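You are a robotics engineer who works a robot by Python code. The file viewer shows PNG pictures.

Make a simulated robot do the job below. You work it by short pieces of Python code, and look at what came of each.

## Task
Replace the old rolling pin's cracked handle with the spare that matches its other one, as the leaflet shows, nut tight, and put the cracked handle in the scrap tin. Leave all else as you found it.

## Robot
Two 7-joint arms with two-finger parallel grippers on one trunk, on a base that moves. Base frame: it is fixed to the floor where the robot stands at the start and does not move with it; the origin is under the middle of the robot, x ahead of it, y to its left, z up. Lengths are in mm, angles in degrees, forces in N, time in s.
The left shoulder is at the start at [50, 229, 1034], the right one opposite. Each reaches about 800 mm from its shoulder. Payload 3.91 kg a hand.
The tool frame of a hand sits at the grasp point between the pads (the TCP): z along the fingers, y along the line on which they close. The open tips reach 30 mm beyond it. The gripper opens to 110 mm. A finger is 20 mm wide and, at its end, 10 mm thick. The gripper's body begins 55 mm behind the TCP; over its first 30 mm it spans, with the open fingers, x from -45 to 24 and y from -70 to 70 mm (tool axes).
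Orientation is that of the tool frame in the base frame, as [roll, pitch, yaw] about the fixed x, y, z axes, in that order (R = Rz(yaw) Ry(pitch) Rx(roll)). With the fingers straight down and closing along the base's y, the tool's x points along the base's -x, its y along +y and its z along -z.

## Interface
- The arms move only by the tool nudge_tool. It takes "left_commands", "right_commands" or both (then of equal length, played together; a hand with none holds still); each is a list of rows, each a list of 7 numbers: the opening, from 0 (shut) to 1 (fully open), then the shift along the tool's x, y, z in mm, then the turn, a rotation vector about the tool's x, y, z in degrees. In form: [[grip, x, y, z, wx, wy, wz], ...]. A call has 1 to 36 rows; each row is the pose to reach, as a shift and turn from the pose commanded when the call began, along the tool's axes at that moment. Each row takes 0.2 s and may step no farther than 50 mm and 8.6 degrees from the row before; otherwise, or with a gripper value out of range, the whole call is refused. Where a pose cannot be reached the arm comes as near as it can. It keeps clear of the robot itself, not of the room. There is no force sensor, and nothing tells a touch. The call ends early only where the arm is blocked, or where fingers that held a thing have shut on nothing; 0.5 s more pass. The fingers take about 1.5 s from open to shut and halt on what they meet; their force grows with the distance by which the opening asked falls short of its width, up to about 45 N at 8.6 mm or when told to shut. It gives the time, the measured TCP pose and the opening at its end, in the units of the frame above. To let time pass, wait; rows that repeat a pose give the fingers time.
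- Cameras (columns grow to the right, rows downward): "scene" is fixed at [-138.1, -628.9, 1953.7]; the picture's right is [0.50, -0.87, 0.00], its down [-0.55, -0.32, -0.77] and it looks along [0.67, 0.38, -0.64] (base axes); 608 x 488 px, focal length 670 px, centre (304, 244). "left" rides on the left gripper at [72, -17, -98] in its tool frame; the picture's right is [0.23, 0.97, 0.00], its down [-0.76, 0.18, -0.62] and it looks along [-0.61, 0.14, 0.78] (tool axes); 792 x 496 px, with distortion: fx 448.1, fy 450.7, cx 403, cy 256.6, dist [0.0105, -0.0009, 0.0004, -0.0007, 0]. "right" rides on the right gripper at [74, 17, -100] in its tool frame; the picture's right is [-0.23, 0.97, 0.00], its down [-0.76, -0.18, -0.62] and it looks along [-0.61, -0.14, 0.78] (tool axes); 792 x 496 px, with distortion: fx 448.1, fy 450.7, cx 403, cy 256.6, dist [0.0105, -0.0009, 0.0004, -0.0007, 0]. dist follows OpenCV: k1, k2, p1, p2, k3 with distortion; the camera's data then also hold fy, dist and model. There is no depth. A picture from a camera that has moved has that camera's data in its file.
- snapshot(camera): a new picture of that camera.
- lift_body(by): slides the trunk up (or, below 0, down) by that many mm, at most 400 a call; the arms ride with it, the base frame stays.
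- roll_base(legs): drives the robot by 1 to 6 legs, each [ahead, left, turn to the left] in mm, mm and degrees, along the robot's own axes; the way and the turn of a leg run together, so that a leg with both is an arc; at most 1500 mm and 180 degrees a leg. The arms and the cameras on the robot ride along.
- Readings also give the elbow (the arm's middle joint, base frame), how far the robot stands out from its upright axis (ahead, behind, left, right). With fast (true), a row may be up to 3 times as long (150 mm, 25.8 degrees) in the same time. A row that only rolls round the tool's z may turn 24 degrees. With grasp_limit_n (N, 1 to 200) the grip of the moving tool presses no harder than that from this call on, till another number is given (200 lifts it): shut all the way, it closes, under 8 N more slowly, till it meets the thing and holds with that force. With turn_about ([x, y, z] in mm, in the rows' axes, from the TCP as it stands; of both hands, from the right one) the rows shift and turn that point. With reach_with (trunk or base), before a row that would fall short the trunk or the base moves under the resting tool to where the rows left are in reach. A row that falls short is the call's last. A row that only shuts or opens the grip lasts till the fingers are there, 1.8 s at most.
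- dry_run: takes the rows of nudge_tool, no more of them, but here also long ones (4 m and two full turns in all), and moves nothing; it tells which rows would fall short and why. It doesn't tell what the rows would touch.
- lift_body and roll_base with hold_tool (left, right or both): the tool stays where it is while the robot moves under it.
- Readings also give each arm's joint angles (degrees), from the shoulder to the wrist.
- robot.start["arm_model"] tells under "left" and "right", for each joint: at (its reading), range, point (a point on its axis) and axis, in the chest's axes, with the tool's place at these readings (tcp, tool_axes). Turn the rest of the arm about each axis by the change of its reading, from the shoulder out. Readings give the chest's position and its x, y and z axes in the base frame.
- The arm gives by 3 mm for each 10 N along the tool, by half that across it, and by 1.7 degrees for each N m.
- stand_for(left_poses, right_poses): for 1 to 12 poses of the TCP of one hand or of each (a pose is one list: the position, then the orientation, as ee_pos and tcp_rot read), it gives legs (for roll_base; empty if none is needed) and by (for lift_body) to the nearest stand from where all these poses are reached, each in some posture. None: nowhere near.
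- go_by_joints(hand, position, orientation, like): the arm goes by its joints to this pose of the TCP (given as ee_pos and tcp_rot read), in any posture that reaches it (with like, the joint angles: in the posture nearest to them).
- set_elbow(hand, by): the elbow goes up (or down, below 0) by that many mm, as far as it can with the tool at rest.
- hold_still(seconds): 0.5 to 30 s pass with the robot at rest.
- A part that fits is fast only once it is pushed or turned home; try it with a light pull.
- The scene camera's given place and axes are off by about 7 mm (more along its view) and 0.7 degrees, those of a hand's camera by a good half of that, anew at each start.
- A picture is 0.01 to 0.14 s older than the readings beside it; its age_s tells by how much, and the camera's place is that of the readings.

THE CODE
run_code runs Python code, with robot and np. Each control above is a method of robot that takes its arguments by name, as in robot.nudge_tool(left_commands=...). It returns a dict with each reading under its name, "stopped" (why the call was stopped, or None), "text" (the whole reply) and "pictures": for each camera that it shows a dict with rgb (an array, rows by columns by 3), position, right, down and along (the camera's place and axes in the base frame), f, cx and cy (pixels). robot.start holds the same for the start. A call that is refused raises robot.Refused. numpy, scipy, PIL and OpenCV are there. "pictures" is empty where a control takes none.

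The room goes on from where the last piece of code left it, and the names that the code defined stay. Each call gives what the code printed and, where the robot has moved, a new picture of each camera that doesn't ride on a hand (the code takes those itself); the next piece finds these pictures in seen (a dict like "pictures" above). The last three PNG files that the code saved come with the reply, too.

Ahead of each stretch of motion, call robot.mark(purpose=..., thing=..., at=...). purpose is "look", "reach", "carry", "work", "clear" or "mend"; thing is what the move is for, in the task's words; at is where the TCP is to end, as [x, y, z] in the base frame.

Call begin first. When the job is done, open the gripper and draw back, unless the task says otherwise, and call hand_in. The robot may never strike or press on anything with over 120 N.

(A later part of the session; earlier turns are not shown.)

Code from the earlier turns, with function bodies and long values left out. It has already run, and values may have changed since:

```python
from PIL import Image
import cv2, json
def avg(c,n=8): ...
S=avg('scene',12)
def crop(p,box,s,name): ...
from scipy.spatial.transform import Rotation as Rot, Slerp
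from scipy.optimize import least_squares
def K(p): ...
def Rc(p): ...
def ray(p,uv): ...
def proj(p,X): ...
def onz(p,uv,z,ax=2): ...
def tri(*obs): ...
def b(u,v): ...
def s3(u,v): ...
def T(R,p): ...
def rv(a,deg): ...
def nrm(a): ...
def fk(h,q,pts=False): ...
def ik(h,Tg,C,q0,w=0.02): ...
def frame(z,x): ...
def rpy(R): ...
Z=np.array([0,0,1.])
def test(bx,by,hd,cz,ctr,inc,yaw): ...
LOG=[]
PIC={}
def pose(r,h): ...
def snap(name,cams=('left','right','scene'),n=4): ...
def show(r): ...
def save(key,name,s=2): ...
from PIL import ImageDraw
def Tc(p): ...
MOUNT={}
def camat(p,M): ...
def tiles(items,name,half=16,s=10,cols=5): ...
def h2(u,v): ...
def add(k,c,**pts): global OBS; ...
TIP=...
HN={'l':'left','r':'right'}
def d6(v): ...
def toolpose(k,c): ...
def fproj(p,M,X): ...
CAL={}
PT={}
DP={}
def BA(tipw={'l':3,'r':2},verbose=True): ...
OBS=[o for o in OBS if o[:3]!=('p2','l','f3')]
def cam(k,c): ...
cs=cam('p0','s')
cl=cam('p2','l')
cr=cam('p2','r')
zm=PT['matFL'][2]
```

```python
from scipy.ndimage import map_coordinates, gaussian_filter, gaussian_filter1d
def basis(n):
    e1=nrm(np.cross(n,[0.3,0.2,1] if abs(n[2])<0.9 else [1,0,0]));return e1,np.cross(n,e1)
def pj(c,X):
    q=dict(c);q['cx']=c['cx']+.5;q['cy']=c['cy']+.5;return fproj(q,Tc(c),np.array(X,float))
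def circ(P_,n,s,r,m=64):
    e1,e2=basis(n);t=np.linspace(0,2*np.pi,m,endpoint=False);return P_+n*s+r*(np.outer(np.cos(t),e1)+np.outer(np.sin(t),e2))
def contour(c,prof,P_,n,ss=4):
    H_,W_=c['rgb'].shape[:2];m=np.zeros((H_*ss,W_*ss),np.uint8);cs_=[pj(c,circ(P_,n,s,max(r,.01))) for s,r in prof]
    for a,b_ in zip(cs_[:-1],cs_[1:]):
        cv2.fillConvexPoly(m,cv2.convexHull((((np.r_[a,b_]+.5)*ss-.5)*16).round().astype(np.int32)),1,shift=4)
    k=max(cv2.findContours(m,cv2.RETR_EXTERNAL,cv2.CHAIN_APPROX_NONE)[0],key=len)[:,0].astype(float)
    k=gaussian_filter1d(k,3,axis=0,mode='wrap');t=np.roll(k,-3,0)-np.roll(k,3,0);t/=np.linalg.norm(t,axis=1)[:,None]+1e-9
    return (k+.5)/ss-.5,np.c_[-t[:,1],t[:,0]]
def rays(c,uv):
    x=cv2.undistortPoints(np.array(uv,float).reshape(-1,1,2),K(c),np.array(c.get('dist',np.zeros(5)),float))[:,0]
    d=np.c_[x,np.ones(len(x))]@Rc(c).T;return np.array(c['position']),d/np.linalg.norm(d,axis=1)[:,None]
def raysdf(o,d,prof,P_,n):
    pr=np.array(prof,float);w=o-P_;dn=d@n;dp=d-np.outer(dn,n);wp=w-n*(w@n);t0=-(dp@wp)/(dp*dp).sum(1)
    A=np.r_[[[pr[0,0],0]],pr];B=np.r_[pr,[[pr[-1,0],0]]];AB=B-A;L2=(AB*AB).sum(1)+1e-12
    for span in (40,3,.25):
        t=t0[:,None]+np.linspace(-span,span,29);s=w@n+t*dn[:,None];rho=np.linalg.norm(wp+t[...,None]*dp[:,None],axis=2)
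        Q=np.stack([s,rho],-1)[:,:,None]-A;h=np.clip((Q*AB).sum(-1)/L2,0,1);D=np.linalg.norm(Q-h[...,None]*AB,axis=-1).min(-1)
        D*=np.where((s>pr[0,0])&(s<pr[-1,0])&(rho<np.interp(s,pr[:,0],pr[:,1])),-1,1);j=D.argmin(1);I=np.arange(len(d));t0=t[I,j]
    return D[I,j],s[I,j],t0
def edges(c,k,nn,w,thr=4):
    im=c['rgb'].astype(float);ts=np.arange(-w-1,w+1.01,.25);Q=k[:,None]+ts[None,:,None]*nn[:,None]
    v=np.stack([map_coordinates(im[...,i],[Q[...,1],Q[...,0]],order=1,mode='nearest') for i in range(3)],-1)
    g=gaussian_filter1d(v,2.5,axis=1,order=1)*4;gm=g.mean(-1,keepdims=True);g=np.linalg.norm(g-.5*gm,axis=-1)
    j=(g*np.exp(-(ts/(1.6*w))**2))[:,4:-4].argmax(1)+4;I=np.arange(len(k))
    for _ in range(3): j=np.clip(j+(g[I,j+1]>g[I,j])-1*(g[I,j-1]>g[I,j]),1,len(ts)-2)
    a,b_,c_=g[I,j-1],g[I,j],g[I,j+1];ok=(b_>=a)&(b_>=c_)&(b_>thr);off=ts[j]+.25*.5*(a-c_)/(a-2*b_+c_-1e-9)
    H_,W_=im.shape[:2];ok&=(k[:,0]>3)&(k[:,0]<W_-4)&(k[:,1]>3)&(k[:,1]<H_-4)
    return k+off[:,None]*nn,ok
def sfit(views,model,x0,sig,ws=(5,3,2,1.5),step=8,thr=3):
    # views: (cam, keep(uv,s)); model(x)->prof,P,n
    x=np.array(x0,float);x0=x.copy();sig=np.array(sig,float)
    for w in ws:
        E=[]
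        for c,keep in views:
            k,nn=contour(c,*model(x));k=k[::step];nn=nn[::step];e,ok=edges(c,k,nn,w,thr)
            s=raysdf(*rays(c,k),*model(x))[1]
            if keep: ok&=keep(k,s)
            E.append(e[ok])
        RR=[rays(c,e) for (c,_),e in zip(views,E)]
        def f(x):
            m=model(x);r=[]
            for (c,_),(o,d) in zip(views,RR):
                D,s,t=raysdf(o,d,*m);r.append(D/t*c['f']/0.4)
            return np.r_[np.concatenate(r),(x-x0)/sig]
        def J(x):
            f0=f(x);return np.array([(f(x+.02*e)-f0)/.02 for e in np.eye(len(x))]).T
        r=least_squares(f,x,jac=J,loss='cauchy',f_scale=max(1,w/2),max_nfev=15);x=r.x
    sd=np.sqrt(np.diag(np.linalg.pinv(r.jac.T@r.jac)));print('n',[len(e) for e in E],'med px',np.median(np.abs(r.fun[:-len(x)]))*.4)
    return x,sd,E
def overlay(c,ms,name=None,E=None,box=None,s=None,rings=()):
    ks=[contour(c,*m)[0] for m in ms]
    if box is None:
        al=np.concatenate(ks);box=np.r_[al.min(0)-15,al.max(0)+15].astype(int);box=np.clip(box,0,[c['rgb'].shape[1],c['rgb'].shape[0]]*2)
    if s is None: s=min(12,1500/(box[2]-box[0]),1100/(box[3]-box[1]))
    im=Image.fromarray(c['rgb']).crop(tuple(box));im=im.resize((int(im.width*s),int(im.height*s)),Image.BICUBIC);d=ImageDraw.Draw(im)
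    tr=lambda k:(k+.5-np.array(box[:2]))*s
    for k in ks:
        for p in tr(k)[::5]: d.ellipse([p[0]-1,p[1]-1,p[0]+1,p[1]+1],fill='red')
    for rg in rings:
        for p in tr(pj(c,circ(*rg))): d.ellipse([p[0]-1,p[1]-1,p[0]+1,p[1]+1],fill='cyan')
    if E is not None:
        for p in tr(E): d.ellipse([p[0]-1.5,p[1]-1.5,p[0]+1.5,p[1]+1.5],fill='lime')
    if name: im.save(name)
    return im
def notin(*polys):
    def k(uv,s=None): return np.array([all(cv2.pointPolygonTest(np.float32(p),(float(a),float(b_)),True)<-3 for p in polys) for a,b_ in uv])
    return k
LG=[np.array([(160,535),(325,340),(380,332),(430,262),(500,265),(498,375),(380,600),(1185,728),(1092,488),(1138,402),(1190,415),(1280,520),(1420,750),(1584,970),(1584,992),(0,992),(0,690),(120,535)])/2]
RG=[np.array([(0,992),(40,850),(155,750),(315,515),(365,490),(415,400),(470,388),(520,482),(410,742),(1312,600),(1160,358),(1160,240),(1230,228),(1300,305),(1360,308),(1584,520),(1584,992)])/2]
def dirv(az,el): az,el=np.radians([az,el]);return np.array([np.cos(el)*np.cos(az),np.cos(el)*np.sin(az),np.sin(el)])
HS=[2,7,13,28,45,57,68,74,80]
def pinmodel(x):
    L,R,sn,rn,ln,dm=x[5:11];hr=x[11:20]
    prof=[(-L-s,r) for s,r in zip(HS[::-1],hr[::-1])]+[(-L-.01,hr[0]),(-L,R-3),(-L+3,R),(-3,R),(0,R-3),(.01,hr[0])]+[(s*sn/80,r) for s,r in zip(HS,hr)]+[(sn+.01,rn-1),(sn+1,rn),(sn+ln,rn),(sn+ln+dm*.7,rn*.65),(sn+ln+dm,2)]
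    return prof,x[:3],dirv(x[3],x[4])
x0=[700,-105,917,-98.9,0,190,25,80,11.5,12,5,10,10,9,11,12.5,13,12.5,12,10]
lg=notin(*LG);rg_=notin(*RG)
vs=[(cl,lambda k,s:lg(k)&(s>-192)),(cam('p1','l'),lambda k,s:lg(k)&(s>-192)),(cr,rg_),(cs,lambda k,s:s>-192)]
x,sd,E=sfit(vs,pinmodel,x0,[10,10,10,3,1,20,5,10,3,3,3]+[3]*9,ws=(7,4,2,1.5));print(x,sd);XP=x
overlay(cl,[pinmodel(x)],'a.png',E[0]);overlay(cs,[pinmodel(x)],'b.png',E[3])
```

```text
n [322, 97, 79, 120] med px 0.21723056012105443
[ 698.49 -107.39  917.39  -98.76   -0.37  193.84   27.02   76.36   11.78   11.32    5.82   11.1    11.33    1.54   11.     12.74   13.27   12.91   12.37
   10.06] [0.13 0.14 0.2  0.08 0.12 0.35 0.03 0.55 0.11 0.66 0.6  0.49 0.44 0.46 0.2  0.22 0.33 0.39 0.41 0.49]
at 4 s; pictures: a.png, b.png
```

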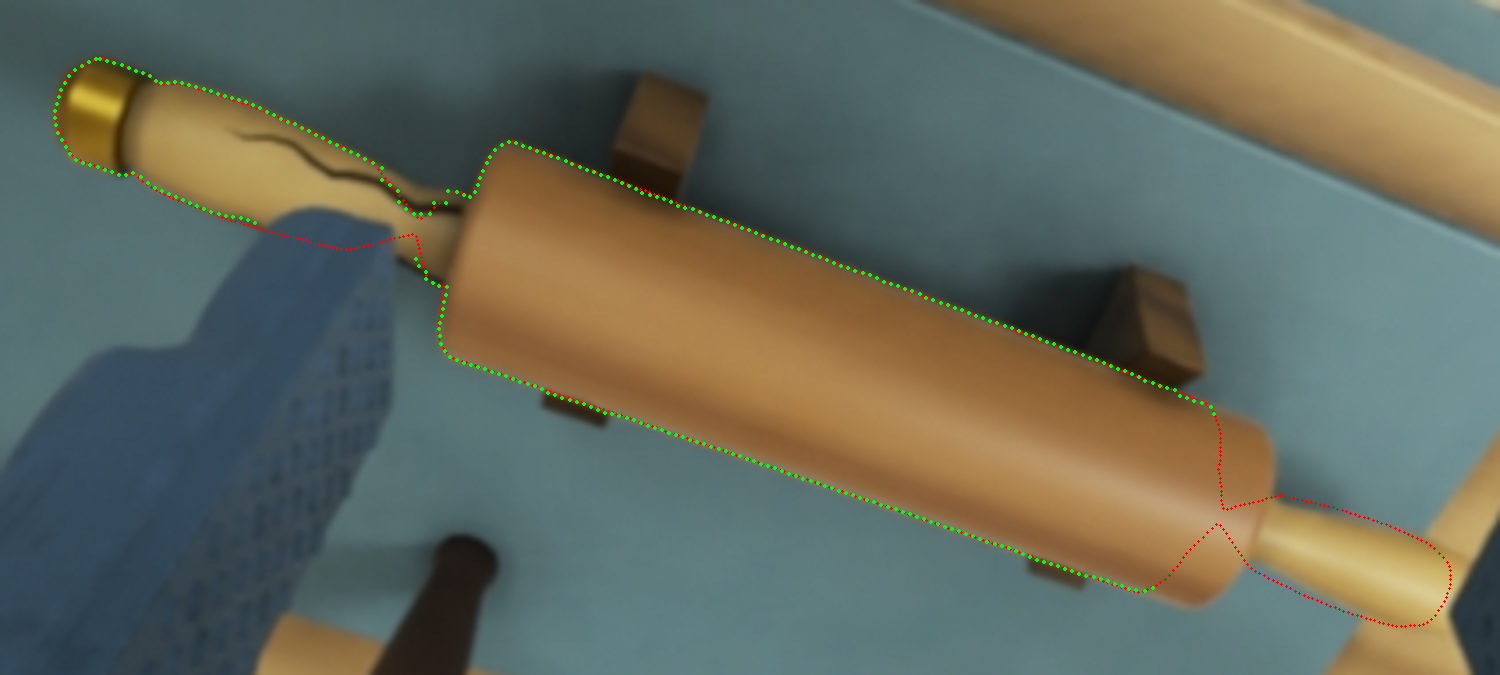

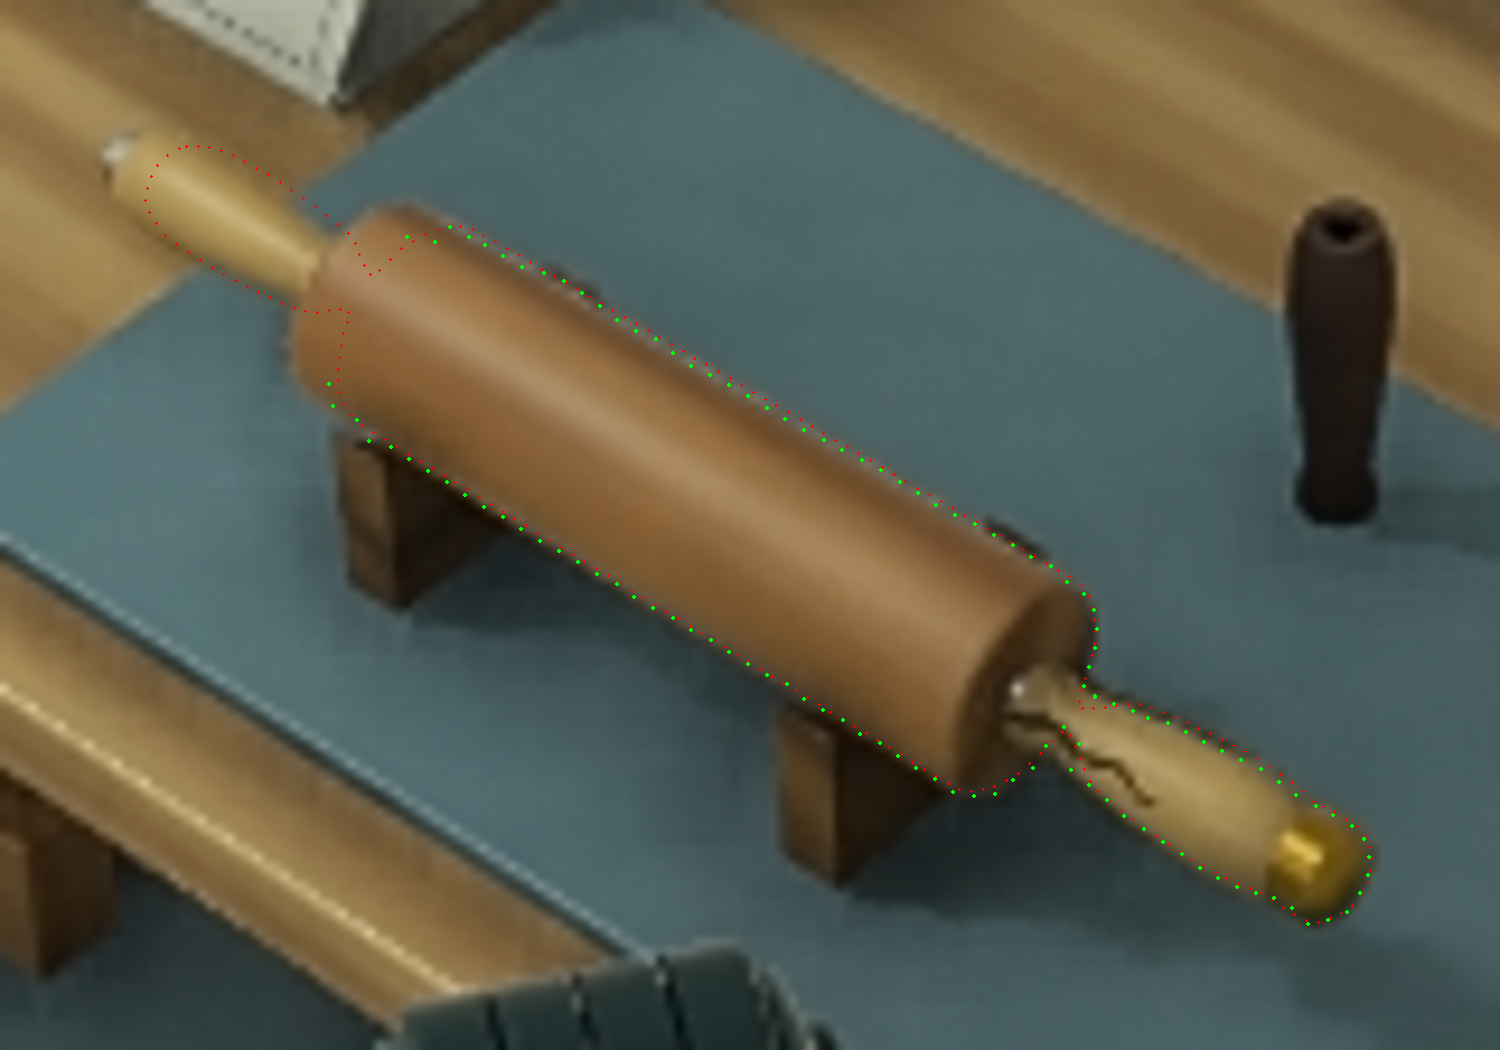

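```python
x0=[698.5,-107.4,917.4,-98.8,0,212,27,77,11.8,11.5,5.8,10.5,10.5,9.3,11,12.7,13.2,12.9,12.3,10]
vs=[(cl,lambda k,s:lg(k)&(s>-215)),(cam('p1','l'),lambda k,s:lg(k)&(s>-215)),(cr,rg_),(cs,lambda k,s:s>-215)]
x,sd,E=sfit(vs,pinmodel,x0,[10,10,10,3,.1,20,5,10,3,3,3]+[.5]*9,ws=(3,2,1.5));print(x,sd);XP=x
overlay(cl,[pinmodel(x)],'a.png',E[0],rings=[(x[:3],dirv(x[3],x[4]),x[7],x[8])])
def sparem(x):
    return [((s-2)*x[2]/78,r*x[3]/13.2) for s,r in zip(HS,XP[11:20])],np.array([x[0],x[1],zm]),Z
y,sd,E=sfit([(cs,None),(cr,rg_)],sparem,[824,-191,75,13.2],[10,10,10,1],ws=(3,2,1.5),step=4);print(y,sd)
overlay(cs,[sparem(y)],'b.png',E[0]);overlay(cr,[sparem(y),pinmodel(x)],'c.png',E[1])
for n,uv in dict(a=s3(1313,1020),b=s3(1376,947),c=s3(1540,1027),d=s3(1480,1105)).items(): print('tin',n,onz(cs,uv,885),onz(cs,uv,895))
print(onz(cr,h2(748,659),885),onz(cr,h2(947,649),885),onz(cr,h2(748,659),895),onz(cr,h2(947,649),895))
```

```text
n [348, 111, 77, 123] med px 0.22703362724302445
[ 698.43 -107.35  917.46  -98.86   -0.23  209.87   27.     76.18   11.76   11.49    5.75   10.47   11.25    9.1    10.8    12.71   13.22   12.9    12.34
   10.1 ] [0.14 0.14 0.21 0.07 0.11 0.23 0.03 0.41 0.12 0.57 0.62 0.42 0.26 0.25 0.16 0.2  0.25 0.27 0.29 0.45]
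n [67, 50] med px 0.16503125653331996
[ 822.4  -192.36   69.24   12.67] [0.25 0.19 0.67 0.16]
tin a [ 854.86 -378.95  885.  ] [ 845.58 -381.27  895.  ]
tin b [ 947.11 -392.83  885.  ] [ 936.97 -395.01  895.  ]
tin c [ 928.95 -521.84  885.  ] [ 918.97 -522.83  895.  ]
tin d [ 837.76 -507.03  885.  ] [ 828.64 -508.15  895.  ]
[ 841.69 -505.73  885.  ] [ 861.2  -380.17  885.  ] [ 831.14 -502.23  895.  ] [ 850.15 -379.88  895.  ]
at 4 s; pictures: a.png, b.png, c.png
```

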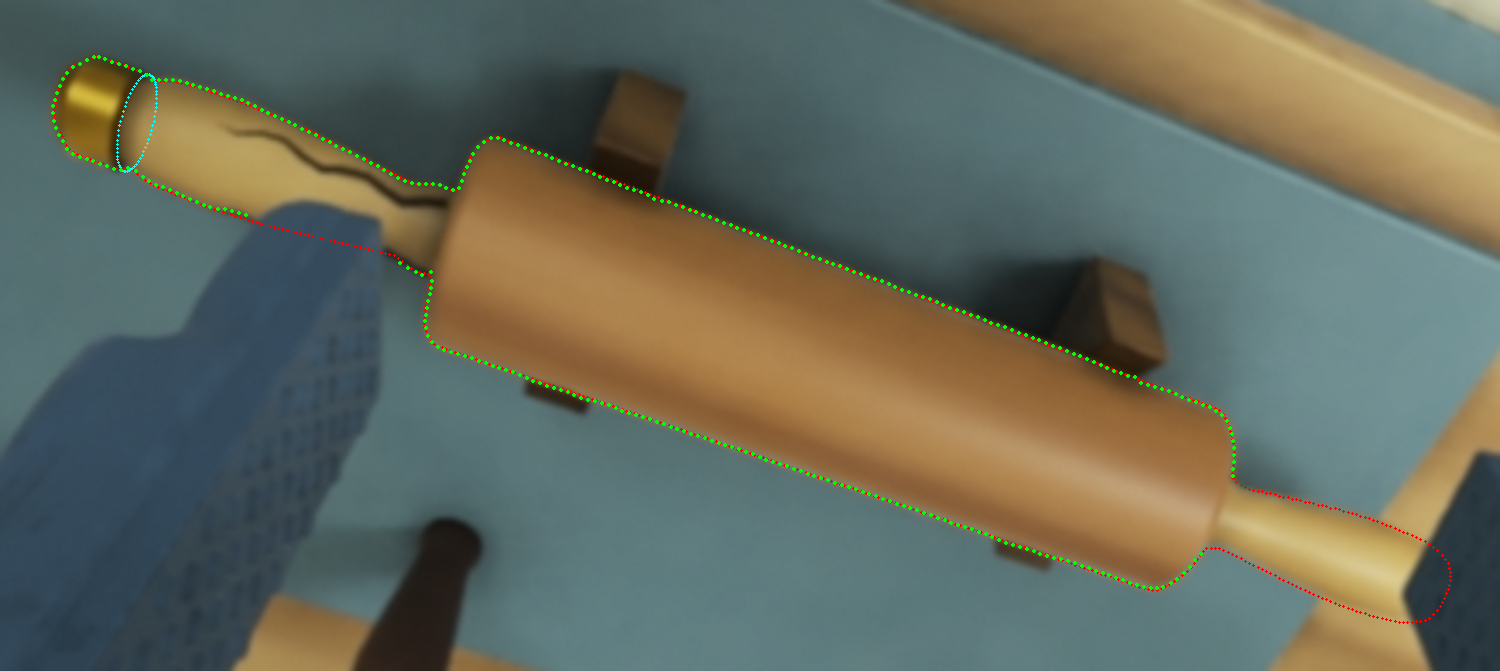

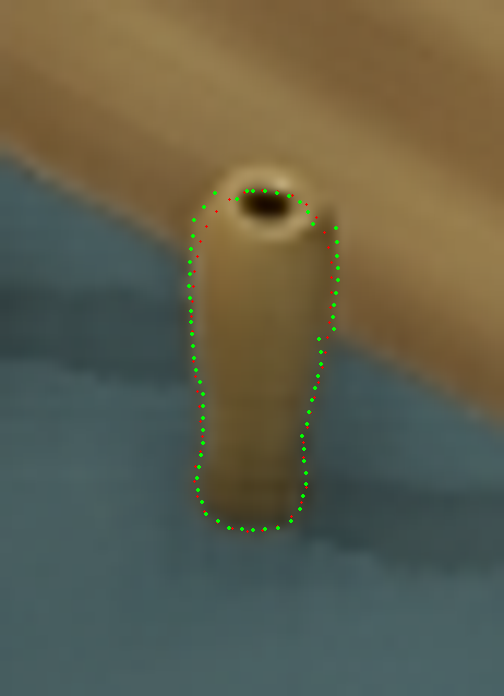

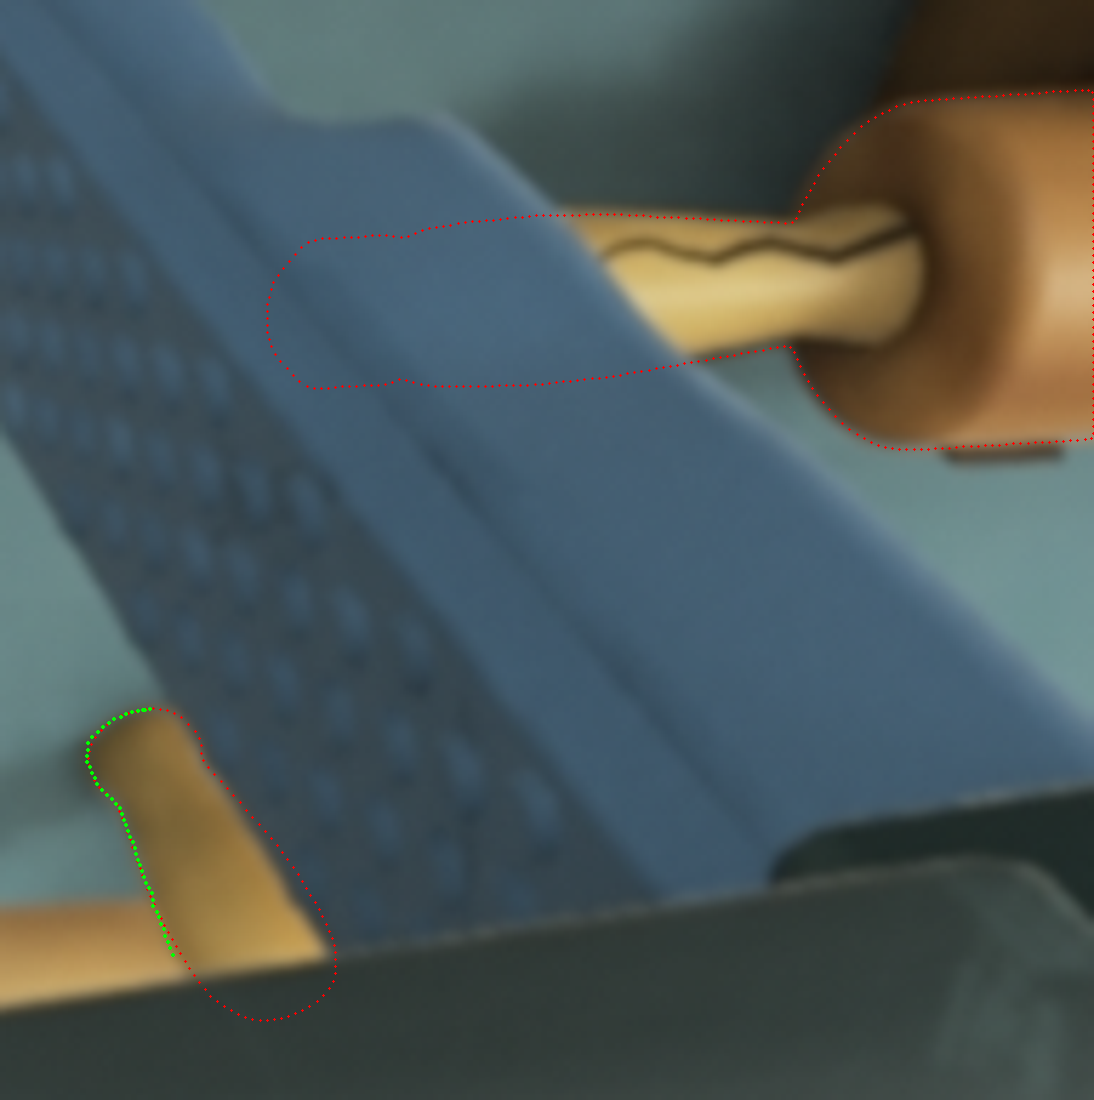

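```python
N0=dirv(-98.86,0);U_=-N0;V_=np.cross(U_,Z);F0=np.array([698.4,-107.4,917.6]);SP=np.array([822.4,-192.4,zm])
CMD={};GR={'left':1.,'right':1.}
def rel(A,B):
    D=np.linalg.inv(A)@B;return np.r_[D[:3,3],np.degrees(Rot.from_matrix(D[:3,:3]).as_rotvec())]
def path(h,wps,v=40,w=7.5,sm=2.0,start=None):
    # wps: (pose, grip[, v]); returns poses and grips, one per row, corners rounded
    Ps=[CMD[h] if start is None else start]+[x[0] for x in wps];G=[GR[h]]+[x[1] for x in wps];t=[0]
    for i,x in enumerate(wps):
        d=rel(Ps[i],Ps[i+1]);t.append(t[-1]+max(np.linalg.norm(d[:3])/(x[2] if len(x)>2 else v),np.linalg.norm(d[3:])/w,.05))
    t=np.array(t);n=int(np.ceil(t[-1]+sm-1e-6));t*=(n-sm)/t[-1];sl=Slerp(t,Rot.from_matrix([p[:3,:3] for p in Ps]));X=np.array([p[:3,3] for p in Ps]);out=[]
    for i in range(1,n+1):
        tt=np.clip(np.linspace(i-sm,i,21),0,t[-1]);out.append((T(sl(tt).mean().as_matrix(),[np.interp(tt,t,X[:,k]).mean() for k in range(3)]),float(np.interp(min(i,t[-1]),t,G))))
    return out
def rows(h,pl,start=None): return [[float(np.clip(g,0,1))]+[float(a) for a in rel(CMD[h] if start is None else start,p)] for p,g in pl]
def brief(r):
    LOG.append({k:v for k,v in r.items() if k!='pictures'});LOG[-1]['cmd']={h:CMD[h].copy() for h in CMD}
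    print('t',r['t'],'stopped',r['stopped'],'chest z',r['chest position'][2])
    for h in('left','right'): print(' ',h,r[h+'_ee_pos'],'w',r[h+'_width'],'err(tool)',rel(CMD[h],pose(r,h)),'q',r[h+'_joint angles'])
    if r['stopped']: print(r['text'])
def run(h,pl,**kw):
    for i in range(0,len(pl),36):
        ch=pl[i:i+36];r=robot.nudge_tool(**{h+'_commands':rows(h,ch)},**kw);CMD[h]=ch[-1][0];GR[h]=ch[-1][1];brief(r)
        if r['stopped']: raise RuntimeError('stopped')
    return r
def dry(h,pl): print(len(pl),robot.dry_run(**{h+'_commands':rows(h,pl)})['text'])
robot.mark(purpose='reach',thing='old rolling pin',at=[714,-9,922])
show(robot.roll_base(legs=[[45,20,0]]));snap('p3')
for c in 'lr': CMD[HN[c]]=toolpose('p3',c)
LPICK=T(frame(-Z,N0),F0-N0*100+Z*5)
pl=path('left',[(T(LPICK[:3,:3],LPICK[:3,3]+Z*85),0.8)]);dry('left',pl)
r=run('left',pl);print(r.keys());snap('p4')
save(('p4','l'),'l.png');save(('p3','r'),'r.png')
```

```text
t: 5.2
left_ee_pos: [634.8, 9.1, 1177.2]
left_tcp_rot: [-180.0, 0.0, -180.0]
left_width: 110.1
left_joint angles: [112.4, 29.7, -77.8, 96.8, -66.7, 109.7, -106.5]
left_elbow: [540.1, 268.8, 1259.0]
right_ee_pos: [545.3, -364.8, 1180.0]
right_tcp_rot: [-179.9, 0.1, 179.9]
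right_width: 110.1
right_joint angles: [-7.6, 126.6, 37.3, 118.2, -45.5, 93.0, -135.7]
right_elbow: [319.5, -563.6, 1340.7]
trunk travel left (down, up): [-369.0, 134.0]
robot x, y, heading: [230.9, -93.8, -0.2]
stands out: [450.0, 295.0, 431.0, 544.0]
chest position: [230.0, -93.7, 1149.1]
chest axes: [[1.0, -0.0017, -0.0006], [0.0017, 1.0, -0.0003], [0.0006, 0.0003, 1.0]]
13 every row is in reach
t 8.2 stopped None chest z 1149.8
  left [713.0, -8.3, 1006.5] w 88.7 err(tool) [-0.17  0.84  1.1  -0.2  -0.    0.24] q [104.9, 25.1, -101.8, 90.1, -76.2, 84.9, -36.0]
  right [545.0, -365.1, 1180.1] w 110.1 err(tool) [ 0.45  0.26 -0.49 -0.1  -0.02  0.03] q [-7.7, 126.6, 37.3, 118.3, -45.6, 92.9, -135.6]
dict_keys(['stopped', 'text', 't', 'left_ee_pos', 'left_tcp_rot', 'left_width', 'left_joint angles', 'left_elbow', 'right_ee_pos', 'right_tcp_rot', 'right_width', 'right_joint angles', 'right_elbow', "left joints allow a turn about the tool's z of", 'trunk travel left (down, up)', 'robot x, y, heading', 'stands out', 'chest position', 'chest axes', 'pictures'])
at 8 s; pictures: scene, l.png, r.png
```

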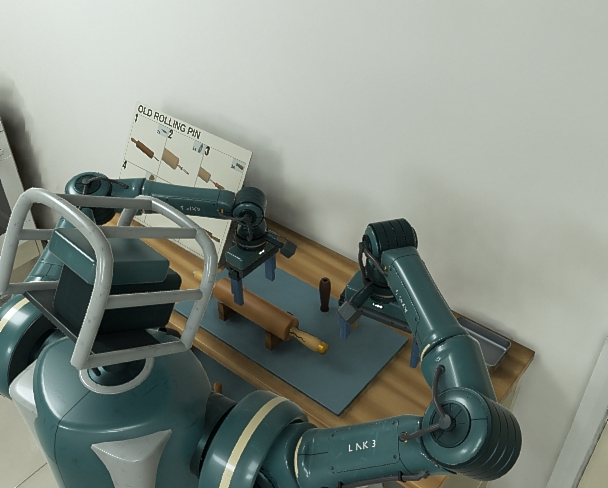

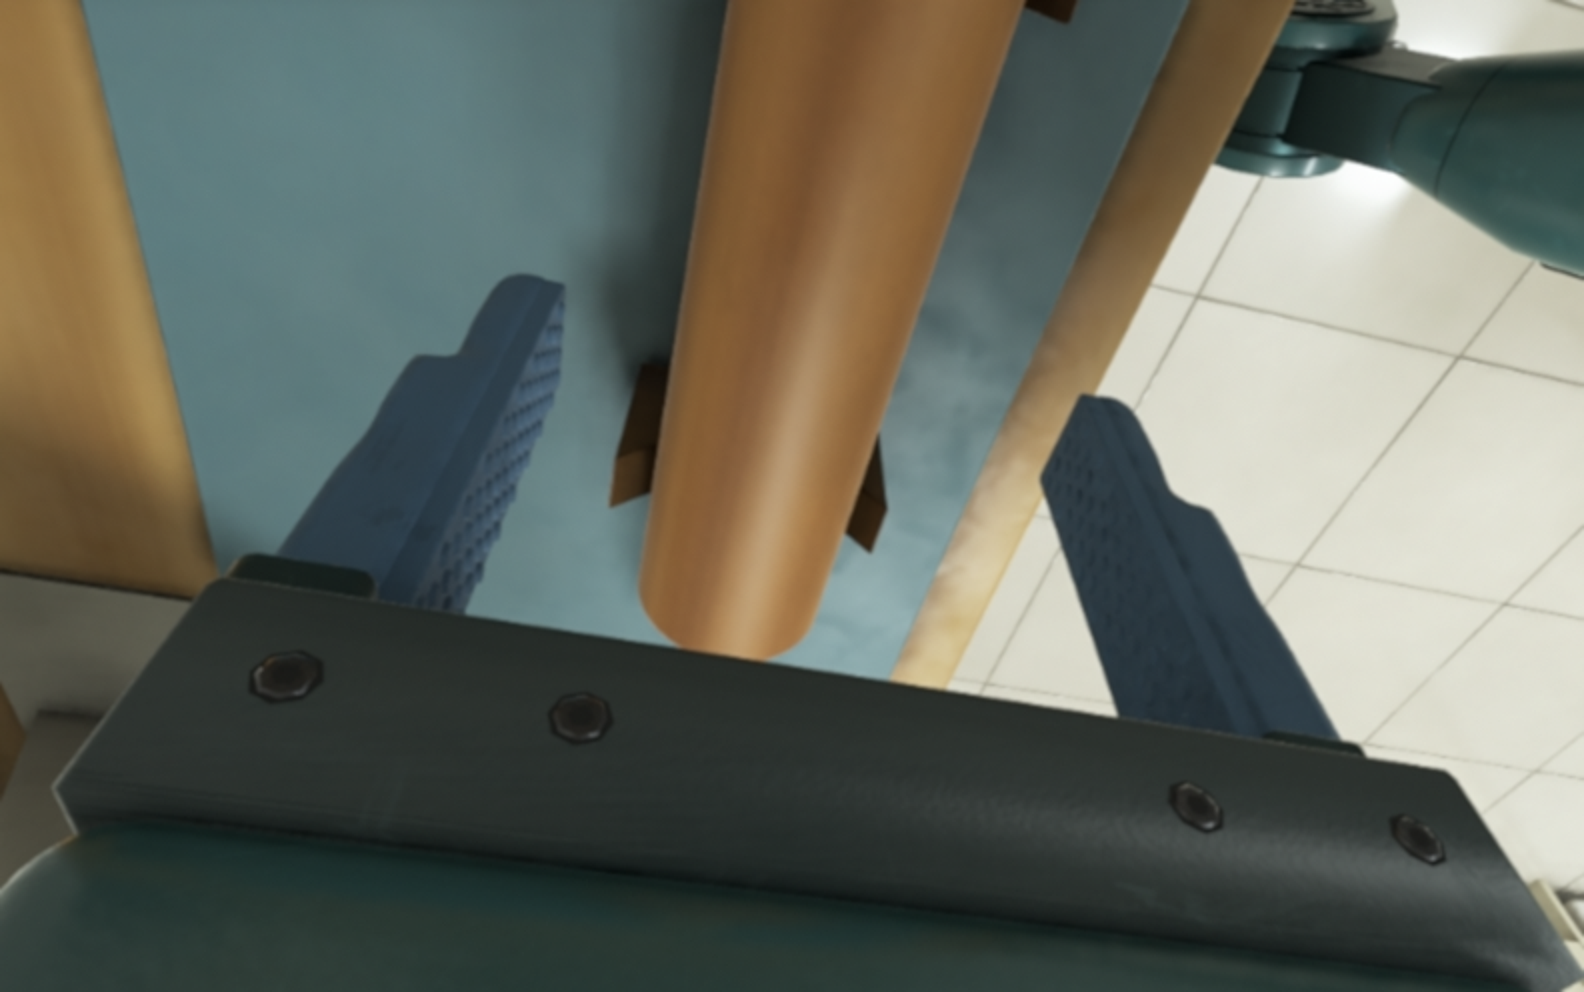

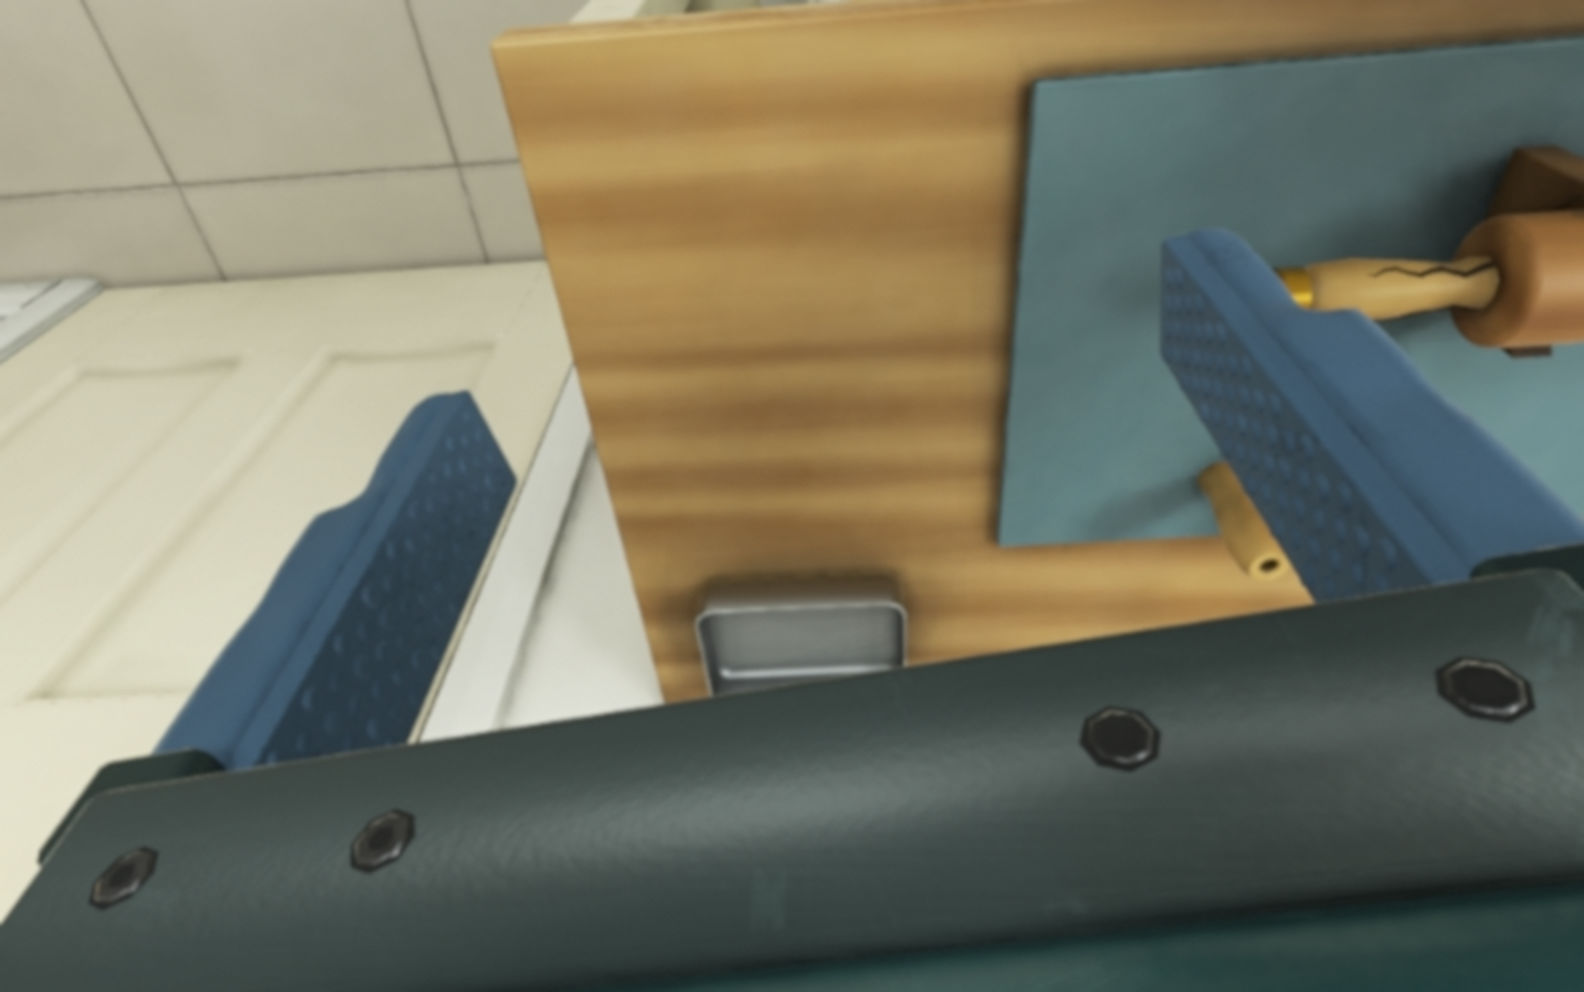

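```python
add('p3','r',matFR=h2(1036,83),matBR=h2(1000,545),tabFR=h2(492,48),g4=h2(177,184),g5=h2(457,165),light=h2(1269,565))
add('p0','s',light=b(1392,367))
add('p4','l',f1=h2(1197,296))
print(pj(cam('p4','l'),[PT['f1'],PT['f2'],PT['f3']])*2+1)
BA(tipw={'l':1.5,'r':1})
PROF=pinmodel(XP)[0]
overlay(cam('p4','l'),[(PROF,F0,N0)],'a.png');overlay(cam('p3','r'),[(PROF,F0,N0)],'b.png')
INC=35;N1=N0*np.cos(np.radians(INC))+Z*np.sin(np.radians(INC))
LHOLD=T(frame(-Z+N1*N1[2],N1),[695,-25,1022])
F1=LHOLD[:3,3]+LHOLD[:3,2]*5+N1*100;print('F1',F1,'low end',F1-N1*295,'nut',F1+N1*77)
Cst=T(np.eye(3),[230.5,-94,1149.5])
for xd in (Z,V_,-Z):
    G=T(frame(-N1,xd),F1+N1*(77+30+75));q,e=ik('right',G,Cst,np.array([100,55,-70,105,-50,72,50.]));print(G[:3,3],q,e)
G=T(frame(-N1,V_),F1+N1*(77+30+75));qg,e=ik('right',G,Cst,np.array([100,55,-70,105,-50,72,50.]))
q0=np.array(LOG[-1]['right_joint angles'])
for t in np.linspace(0,1,9):
    E,J=fk('right',q0+(qg-q0)*t,True);print((Cst@E)[:3,3],E[:3,2],(Cst@np.r_[J[3],1])[:3])
```

```text
[[914.82 233.45]
 [836.62 480.59]
 [783.14 653.06]]
l [-2.76  4.09 -7.81  1.76  0.12 -0.21] sd [0.65 0.83 0.71 0.29 0.19 0.14] [  73.2   -19.86 -106.96]
r [ 1.21  4.51  5.53  1.38 -0.63 -0.43] sd [0.57 0.68 0.43 0.26 0.19 0.12] [ 67.04  16.8  -98.67]
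s [  0.48 -23.36  -1.2   -0.7   -0.46   0.3 ] sd [3.89 6.54 4.51 0.29 0.16 0.18] [-125.71 -622.32 1972.42]
rms 11.964736861365402 [(('p0', 's', 'tabFL'), array([1.5, 0.5])), (('p0', 'r', 'g5'), array([-1.3,  0.1])), (('p1', 'l', 'crank'), array([0.3, 1.5])), (('p1', 'r', 'matFR'), array([1.3, 1.5])), (('p3', 'r', 'tabFR'), array([1.4, 0. ])), (('p4', 'l', 'f1'), array([-126. ,  -17.2]))]
tips [-0.14  0.71  0.06  1.57  0.28 -0.92 -0.45  0.1  -0.18 -0.08  0.    0.49  0.62 -0.28 -0.14  0.39]
{'crank': [718.3, 222.1, 483.7], 'dark': [825.2, -114.5, 948.2], 'f1': [510.5, 332.6, 0.7], 'f2': [571.7, 722.2, 0.1], 'f3': [629.8, 1108.8, -0.0], 'g2': [327.7, -856.8, -0.0], 'g3': [392.8, -460.7, 0.0], 'g4': [659.7, -1315.0, -0.1], 'g5': [722.4, -917.6, -0.1], 'leafR': [824.6, 188.2, 849.4], 'light': [807.3, -196.8, 939.0], 'matBL': [903.9, 151.0, 857.8], 'matBR': [835.0, -318.8, 857.8], 'matFL': [654.7, 193.2, 857.8], 'matFR': [583.7, -277.3, 857.8], 'tabFL': [690.3, 630.6, 849.3], 'tabFR': [519.5, -501.2, 849.5], 'wing': [656.2, 152.5, 141.5]}
F1 [ 681.94 -108.77 1075.26] low end [719.16 129.99 906.06] nut [ 672.23 -171.09 1119.43]
[ 658.98 -256.08 1179.65] [ 93.89  64.28 -68.36 108.11 -49.34  66.99 -34.85] 0.0018252415580710328
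[ 658.98 -256.08 1179.65] [ 93.89  64.26 -68.36 108.08 -49.35  67.    55.14] 0.0018265909191277434
[ 658.98 -256.08 1179.65] [ 93.88  64.27 -68.37 108.08 -49.34  67.   145.12] 0.0018265952523100315
[ 545.83 -365.63 1179.32] [-0.  0. -1.] [ 322.3  -564.61 1340.19]
[ 551.18 -400.97 1184.17] [ 0.1   0.17 -0.98] [ 285.02 -590.67 1307.04]
[ 558.56 -424.47 1180.84] [ 0.19  0.33 -0.92] [ 264.32 -611.   1264.75]
[ 571.5  -432.58 1172.82] [ 0.26  0.48 -0.84] [ 262.24 -624.94 1220.11]
[ 590.52 -423.48 1165.08] [ 0.29  0.61 -0.74] [ 278.16 -632.09 1180.22]
[ 612.94 -397.5  1161.8 ] [ 0.28  0.72 -0.64] [ 308.86 -632.32 1151.45]
[ 634.21 -357.38 1164.59] [ 0.24  0.78 -0.57] [ 349.04 -625.77 1138.51]
[ 650.11 -308.04 1171.83] [ 0.18  0.82 -0.55] [ 392.08 -612.84 1143.81]
[ 658.98 -256.08 1179.65] [ 0.13  0.81 -0.57] [ 431.02 -594.14 1167.18]
at 8 s; pictures: a.png, b.png
```

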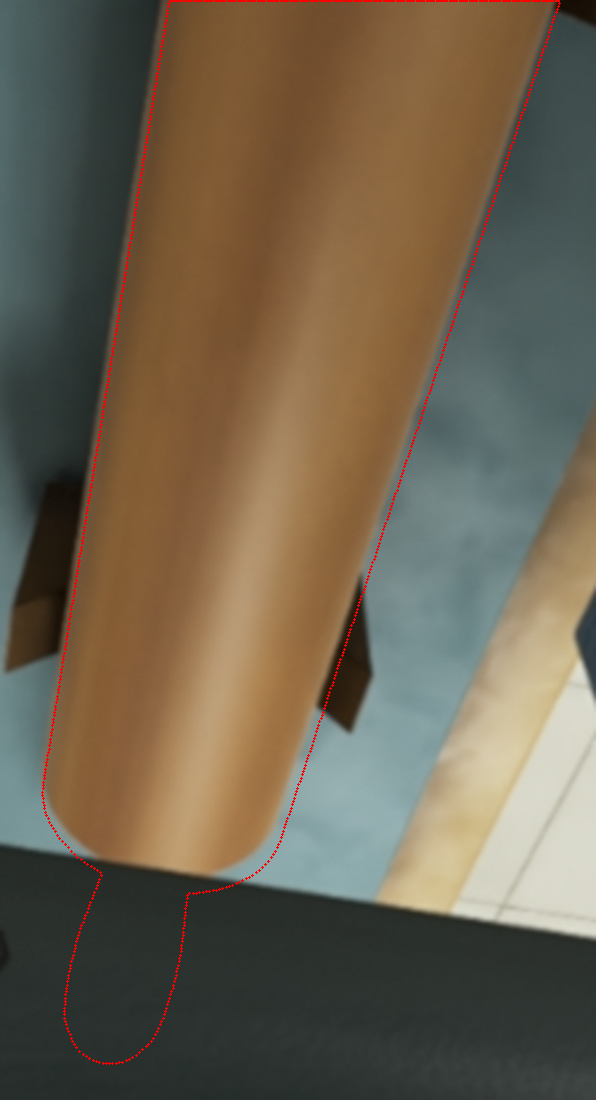

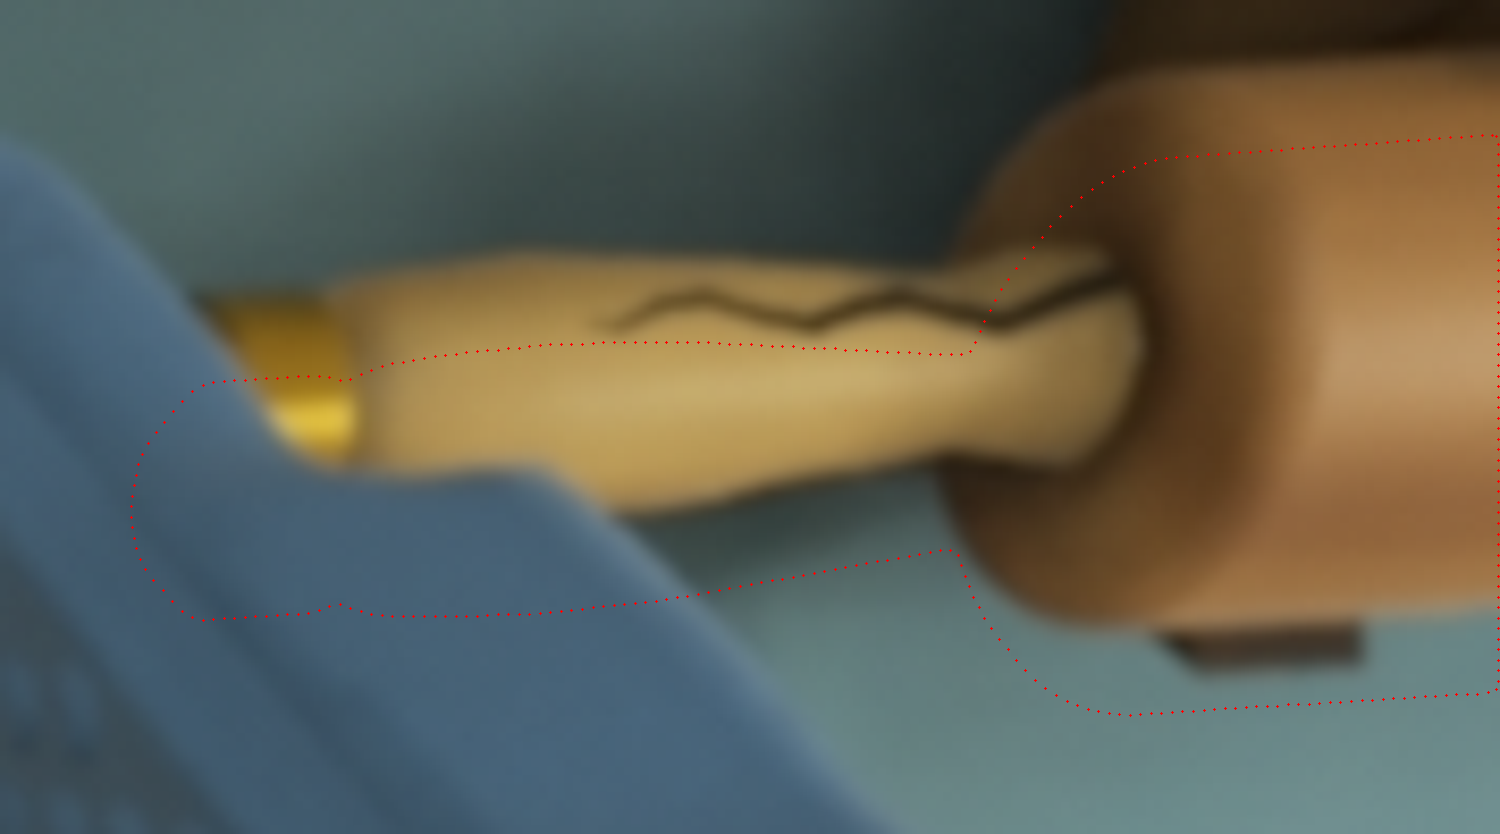

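```python
OBS=[o for o in OBS if o[:3]!=('p4','l','f1')]
GM={'f1':(0,0),'f2':(0,1),'f3':(0,2),'g3':(0,-2),'g2':(0,-3),'g5':(1,-3),'g4':(1,-4)}
OBS=[(k,c,GM.get(n,n),uv) for k,c,n,uv in OBS]
OBS+=[('p4','l',(-1,0),h2(1197,296)),('p4','l',(-2,0),h2(1458,357)),('p4','l',(-2,1),h2(1298,565)),('p4','l',(-3,1),h2(1506,603))]
def BA(tipw={'l':1.5,'r':1},verbose=True):
    global GRID
    names=sorted({o[2] for o in OBS if isinstance(o[2],str)});views=sorted({o[:2] for o in OBS if o[1]!='s'});TP={v:toolpose(*v) for v in views}
    names=[n for n in names if sum(o[2]==n for o in OBS)>1];ob=[o for o in OBS if o[2] in names or not isinstance(o[2],str)]
    X0=[tri(*[(PIC[o[:2]],o[3]) for o in ob if o[2]==n])[0] for n in names];nv=18+6*len(views)
    x0=np.r_[np.zeros(nv),np.ravel(X0),548,339,-8.9,400];TS=Tc(S)
    def un(x):
        cal={'l':MOUNT['l']@d6(x[:6]),'r':MOUNT['r']@d6(x[6:12]),'s':TS@d6(x[12:18])}
        dp={v:TP[v]@d6(x[18+6*i:24+6*i]) for i,v in enumerate(views)}
        return cal,dp,dict(zip(names,x[nv:-4].reshape(-1,3)))
    def f(x):
        cal,dp,X=un(x);r=[];Rg=rv(Z,x[-2])*x[-1]
        for k,c,n,uv in ob:
            Y=X[n] if isinstance(n,str) else np.r_[x[-4:-2],0]+Rg@[n[0],n[1],0]
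            M=cal['s'] if c=='s' else dp[k,c]@cal[c];r+=list((fproj(PIC[k,c],M,Y)[0]-uv)/0.6)
        for c in 'lr':
            for P_,uv in TIP[c]: r+=list((fproj(PIC['p2',c],cal[c],np.array(P_,float))[0]-uv)/tipw[c])
        r+=list(x[:12]/np.tile([2.5,2.5,4,.4,.4,.4],2))+list(x[12:18]/[5,5,9,.6,.6,.6])+list(x[18:nv]/np.tile([.55]*3+[.05]*3,len(views)))
        m=[X[n][2] for n in names if n.startswith('mat')];r+=list((m-np.mean(m))/.3);r.append((X['tabFL'][2]-X['tabFR'][2])/.7)
        return np.array(r)
    s=least_squares(f,x0,loss='soft_l1',f_scale=2,x_scale='jac');s=least_squares(f,s.x,loss='cauchy',f_scale=2,x_scale='jac');cal,dp,X=un(s.x);CAL.update(cal);PT.update(X);DP.update(dp);GRID=s.x[-4:]
    sd=np.sqrt(np.diag(np.linalg.pinv(s.jac.T@s.jac)))
    for i,c in enumerate('lrs'): print(c,s.x[6*i:6*i+6],'sd',sd[6*i:6*i+6],cal[c][:3,3])
    e=s.fun[:2*len(ob)].reshape(-1,2)*.6;print('rms',e.std(),[(o[:3],v.round(1)) for o,v in zip(ob,e) if np.abs(v).max()>1.2],'grid',GRID);print('tips',s.fun[2*len(ob):2*len(ob)+2*(len(TIP['l'])+len(TIP['r']))])
    if verbose: print({n:v.round(1).tolist() for n,v in X.items()})
BA()
def pm(x): return PROF,x[:3],dirv(x[3],x[4])
vs=[(cam('p2','l'),lambda k,s:lg(k)&(s>-215)),(cam('p1','l'),lambda k,s:lg(k)&(s>-215)),(cam('p4','l'),lambda k,s:lg(k)&(s>-215)),(cam('p3','l'),lambda k,s:lg(k)&(s>-215)),(cam('p2','r'),rg_),(cam('p3','r'),rg_),(cam('p0','s'),lambda k,s:s>-215)]
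x,sd,E=sfit(vs,pm,[*F0,-98.86,0],[10,10,10,3,.1],ws=(4,2,1.5));print(x,sd)
overlay(vs[2][0],[pm(x)],'a.png',E[2]);overlay(vs[5][0],[pm(x)],'b.png',E[5])
```

```text
l [-2.73 -1.66 -8.76 -0.45  0.04 -0.01] sd [0.39 0.38 0.68 0.09 0.09 0.11] [  78.16  -20.98 -104.12]
r [-0.69  0.31  4.84 -0.31  0.02 -0.04] sd [0.35 0.31 0.41 0.1  0.11 0.09] [ 71.09  15.8  -96.6 ]
s [-1.77  0.64  0.05  0.72 -0.24  0.27] sd [3.69 3.6  4.21 0.14 0.14 0.14] [-139.3  -627.55 1953.17]
rms 0.39240643256750246 [(('p0', 'l', (0, 2)), array([-0.2,  1.3])), (('p0', 'r', (0, -3)), array([-0.4,  1.4]))] grid [554.15 340.92  -9.05 401.8 ]
tips [ 0.02 -0.22  0.01 -0.02 -0.05 -0.23 -0.26  0.22  0.18 -0.05 -0.34 -0.38  0.22  0.29 -0.07  0.12]
{'crank': [735.5, 224.6, 503.5], 'dark': [833.1, -113.3, 957.3], 'leafR': [835.2, 189.2, 863.6], 'light': [831.3, -187.4, 931.5], 'matBL': [921.5, 155.8, 866.5], 'matBR': [845.2, -316.5, 866.5], 'matFL': [665.9, 194.6, 866.5], 'matFR': [590.9, -276.6, 866.5], 'tabFL': [710.9, 645.7, 855.2], 'tabFR': [527.8, -498.3, 855.2], 'wing': [687.9, 160.2, 153.9]}
n [349, 108, 324, 407, 78, 130, 125] med px 0.40044311726082377
[ 698.48 -106.83  919.29  -99.04   -0.28] [0.04 0.08 0.07 0.02 0.04]
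at 8 s; pictures: a.png, b.png
```

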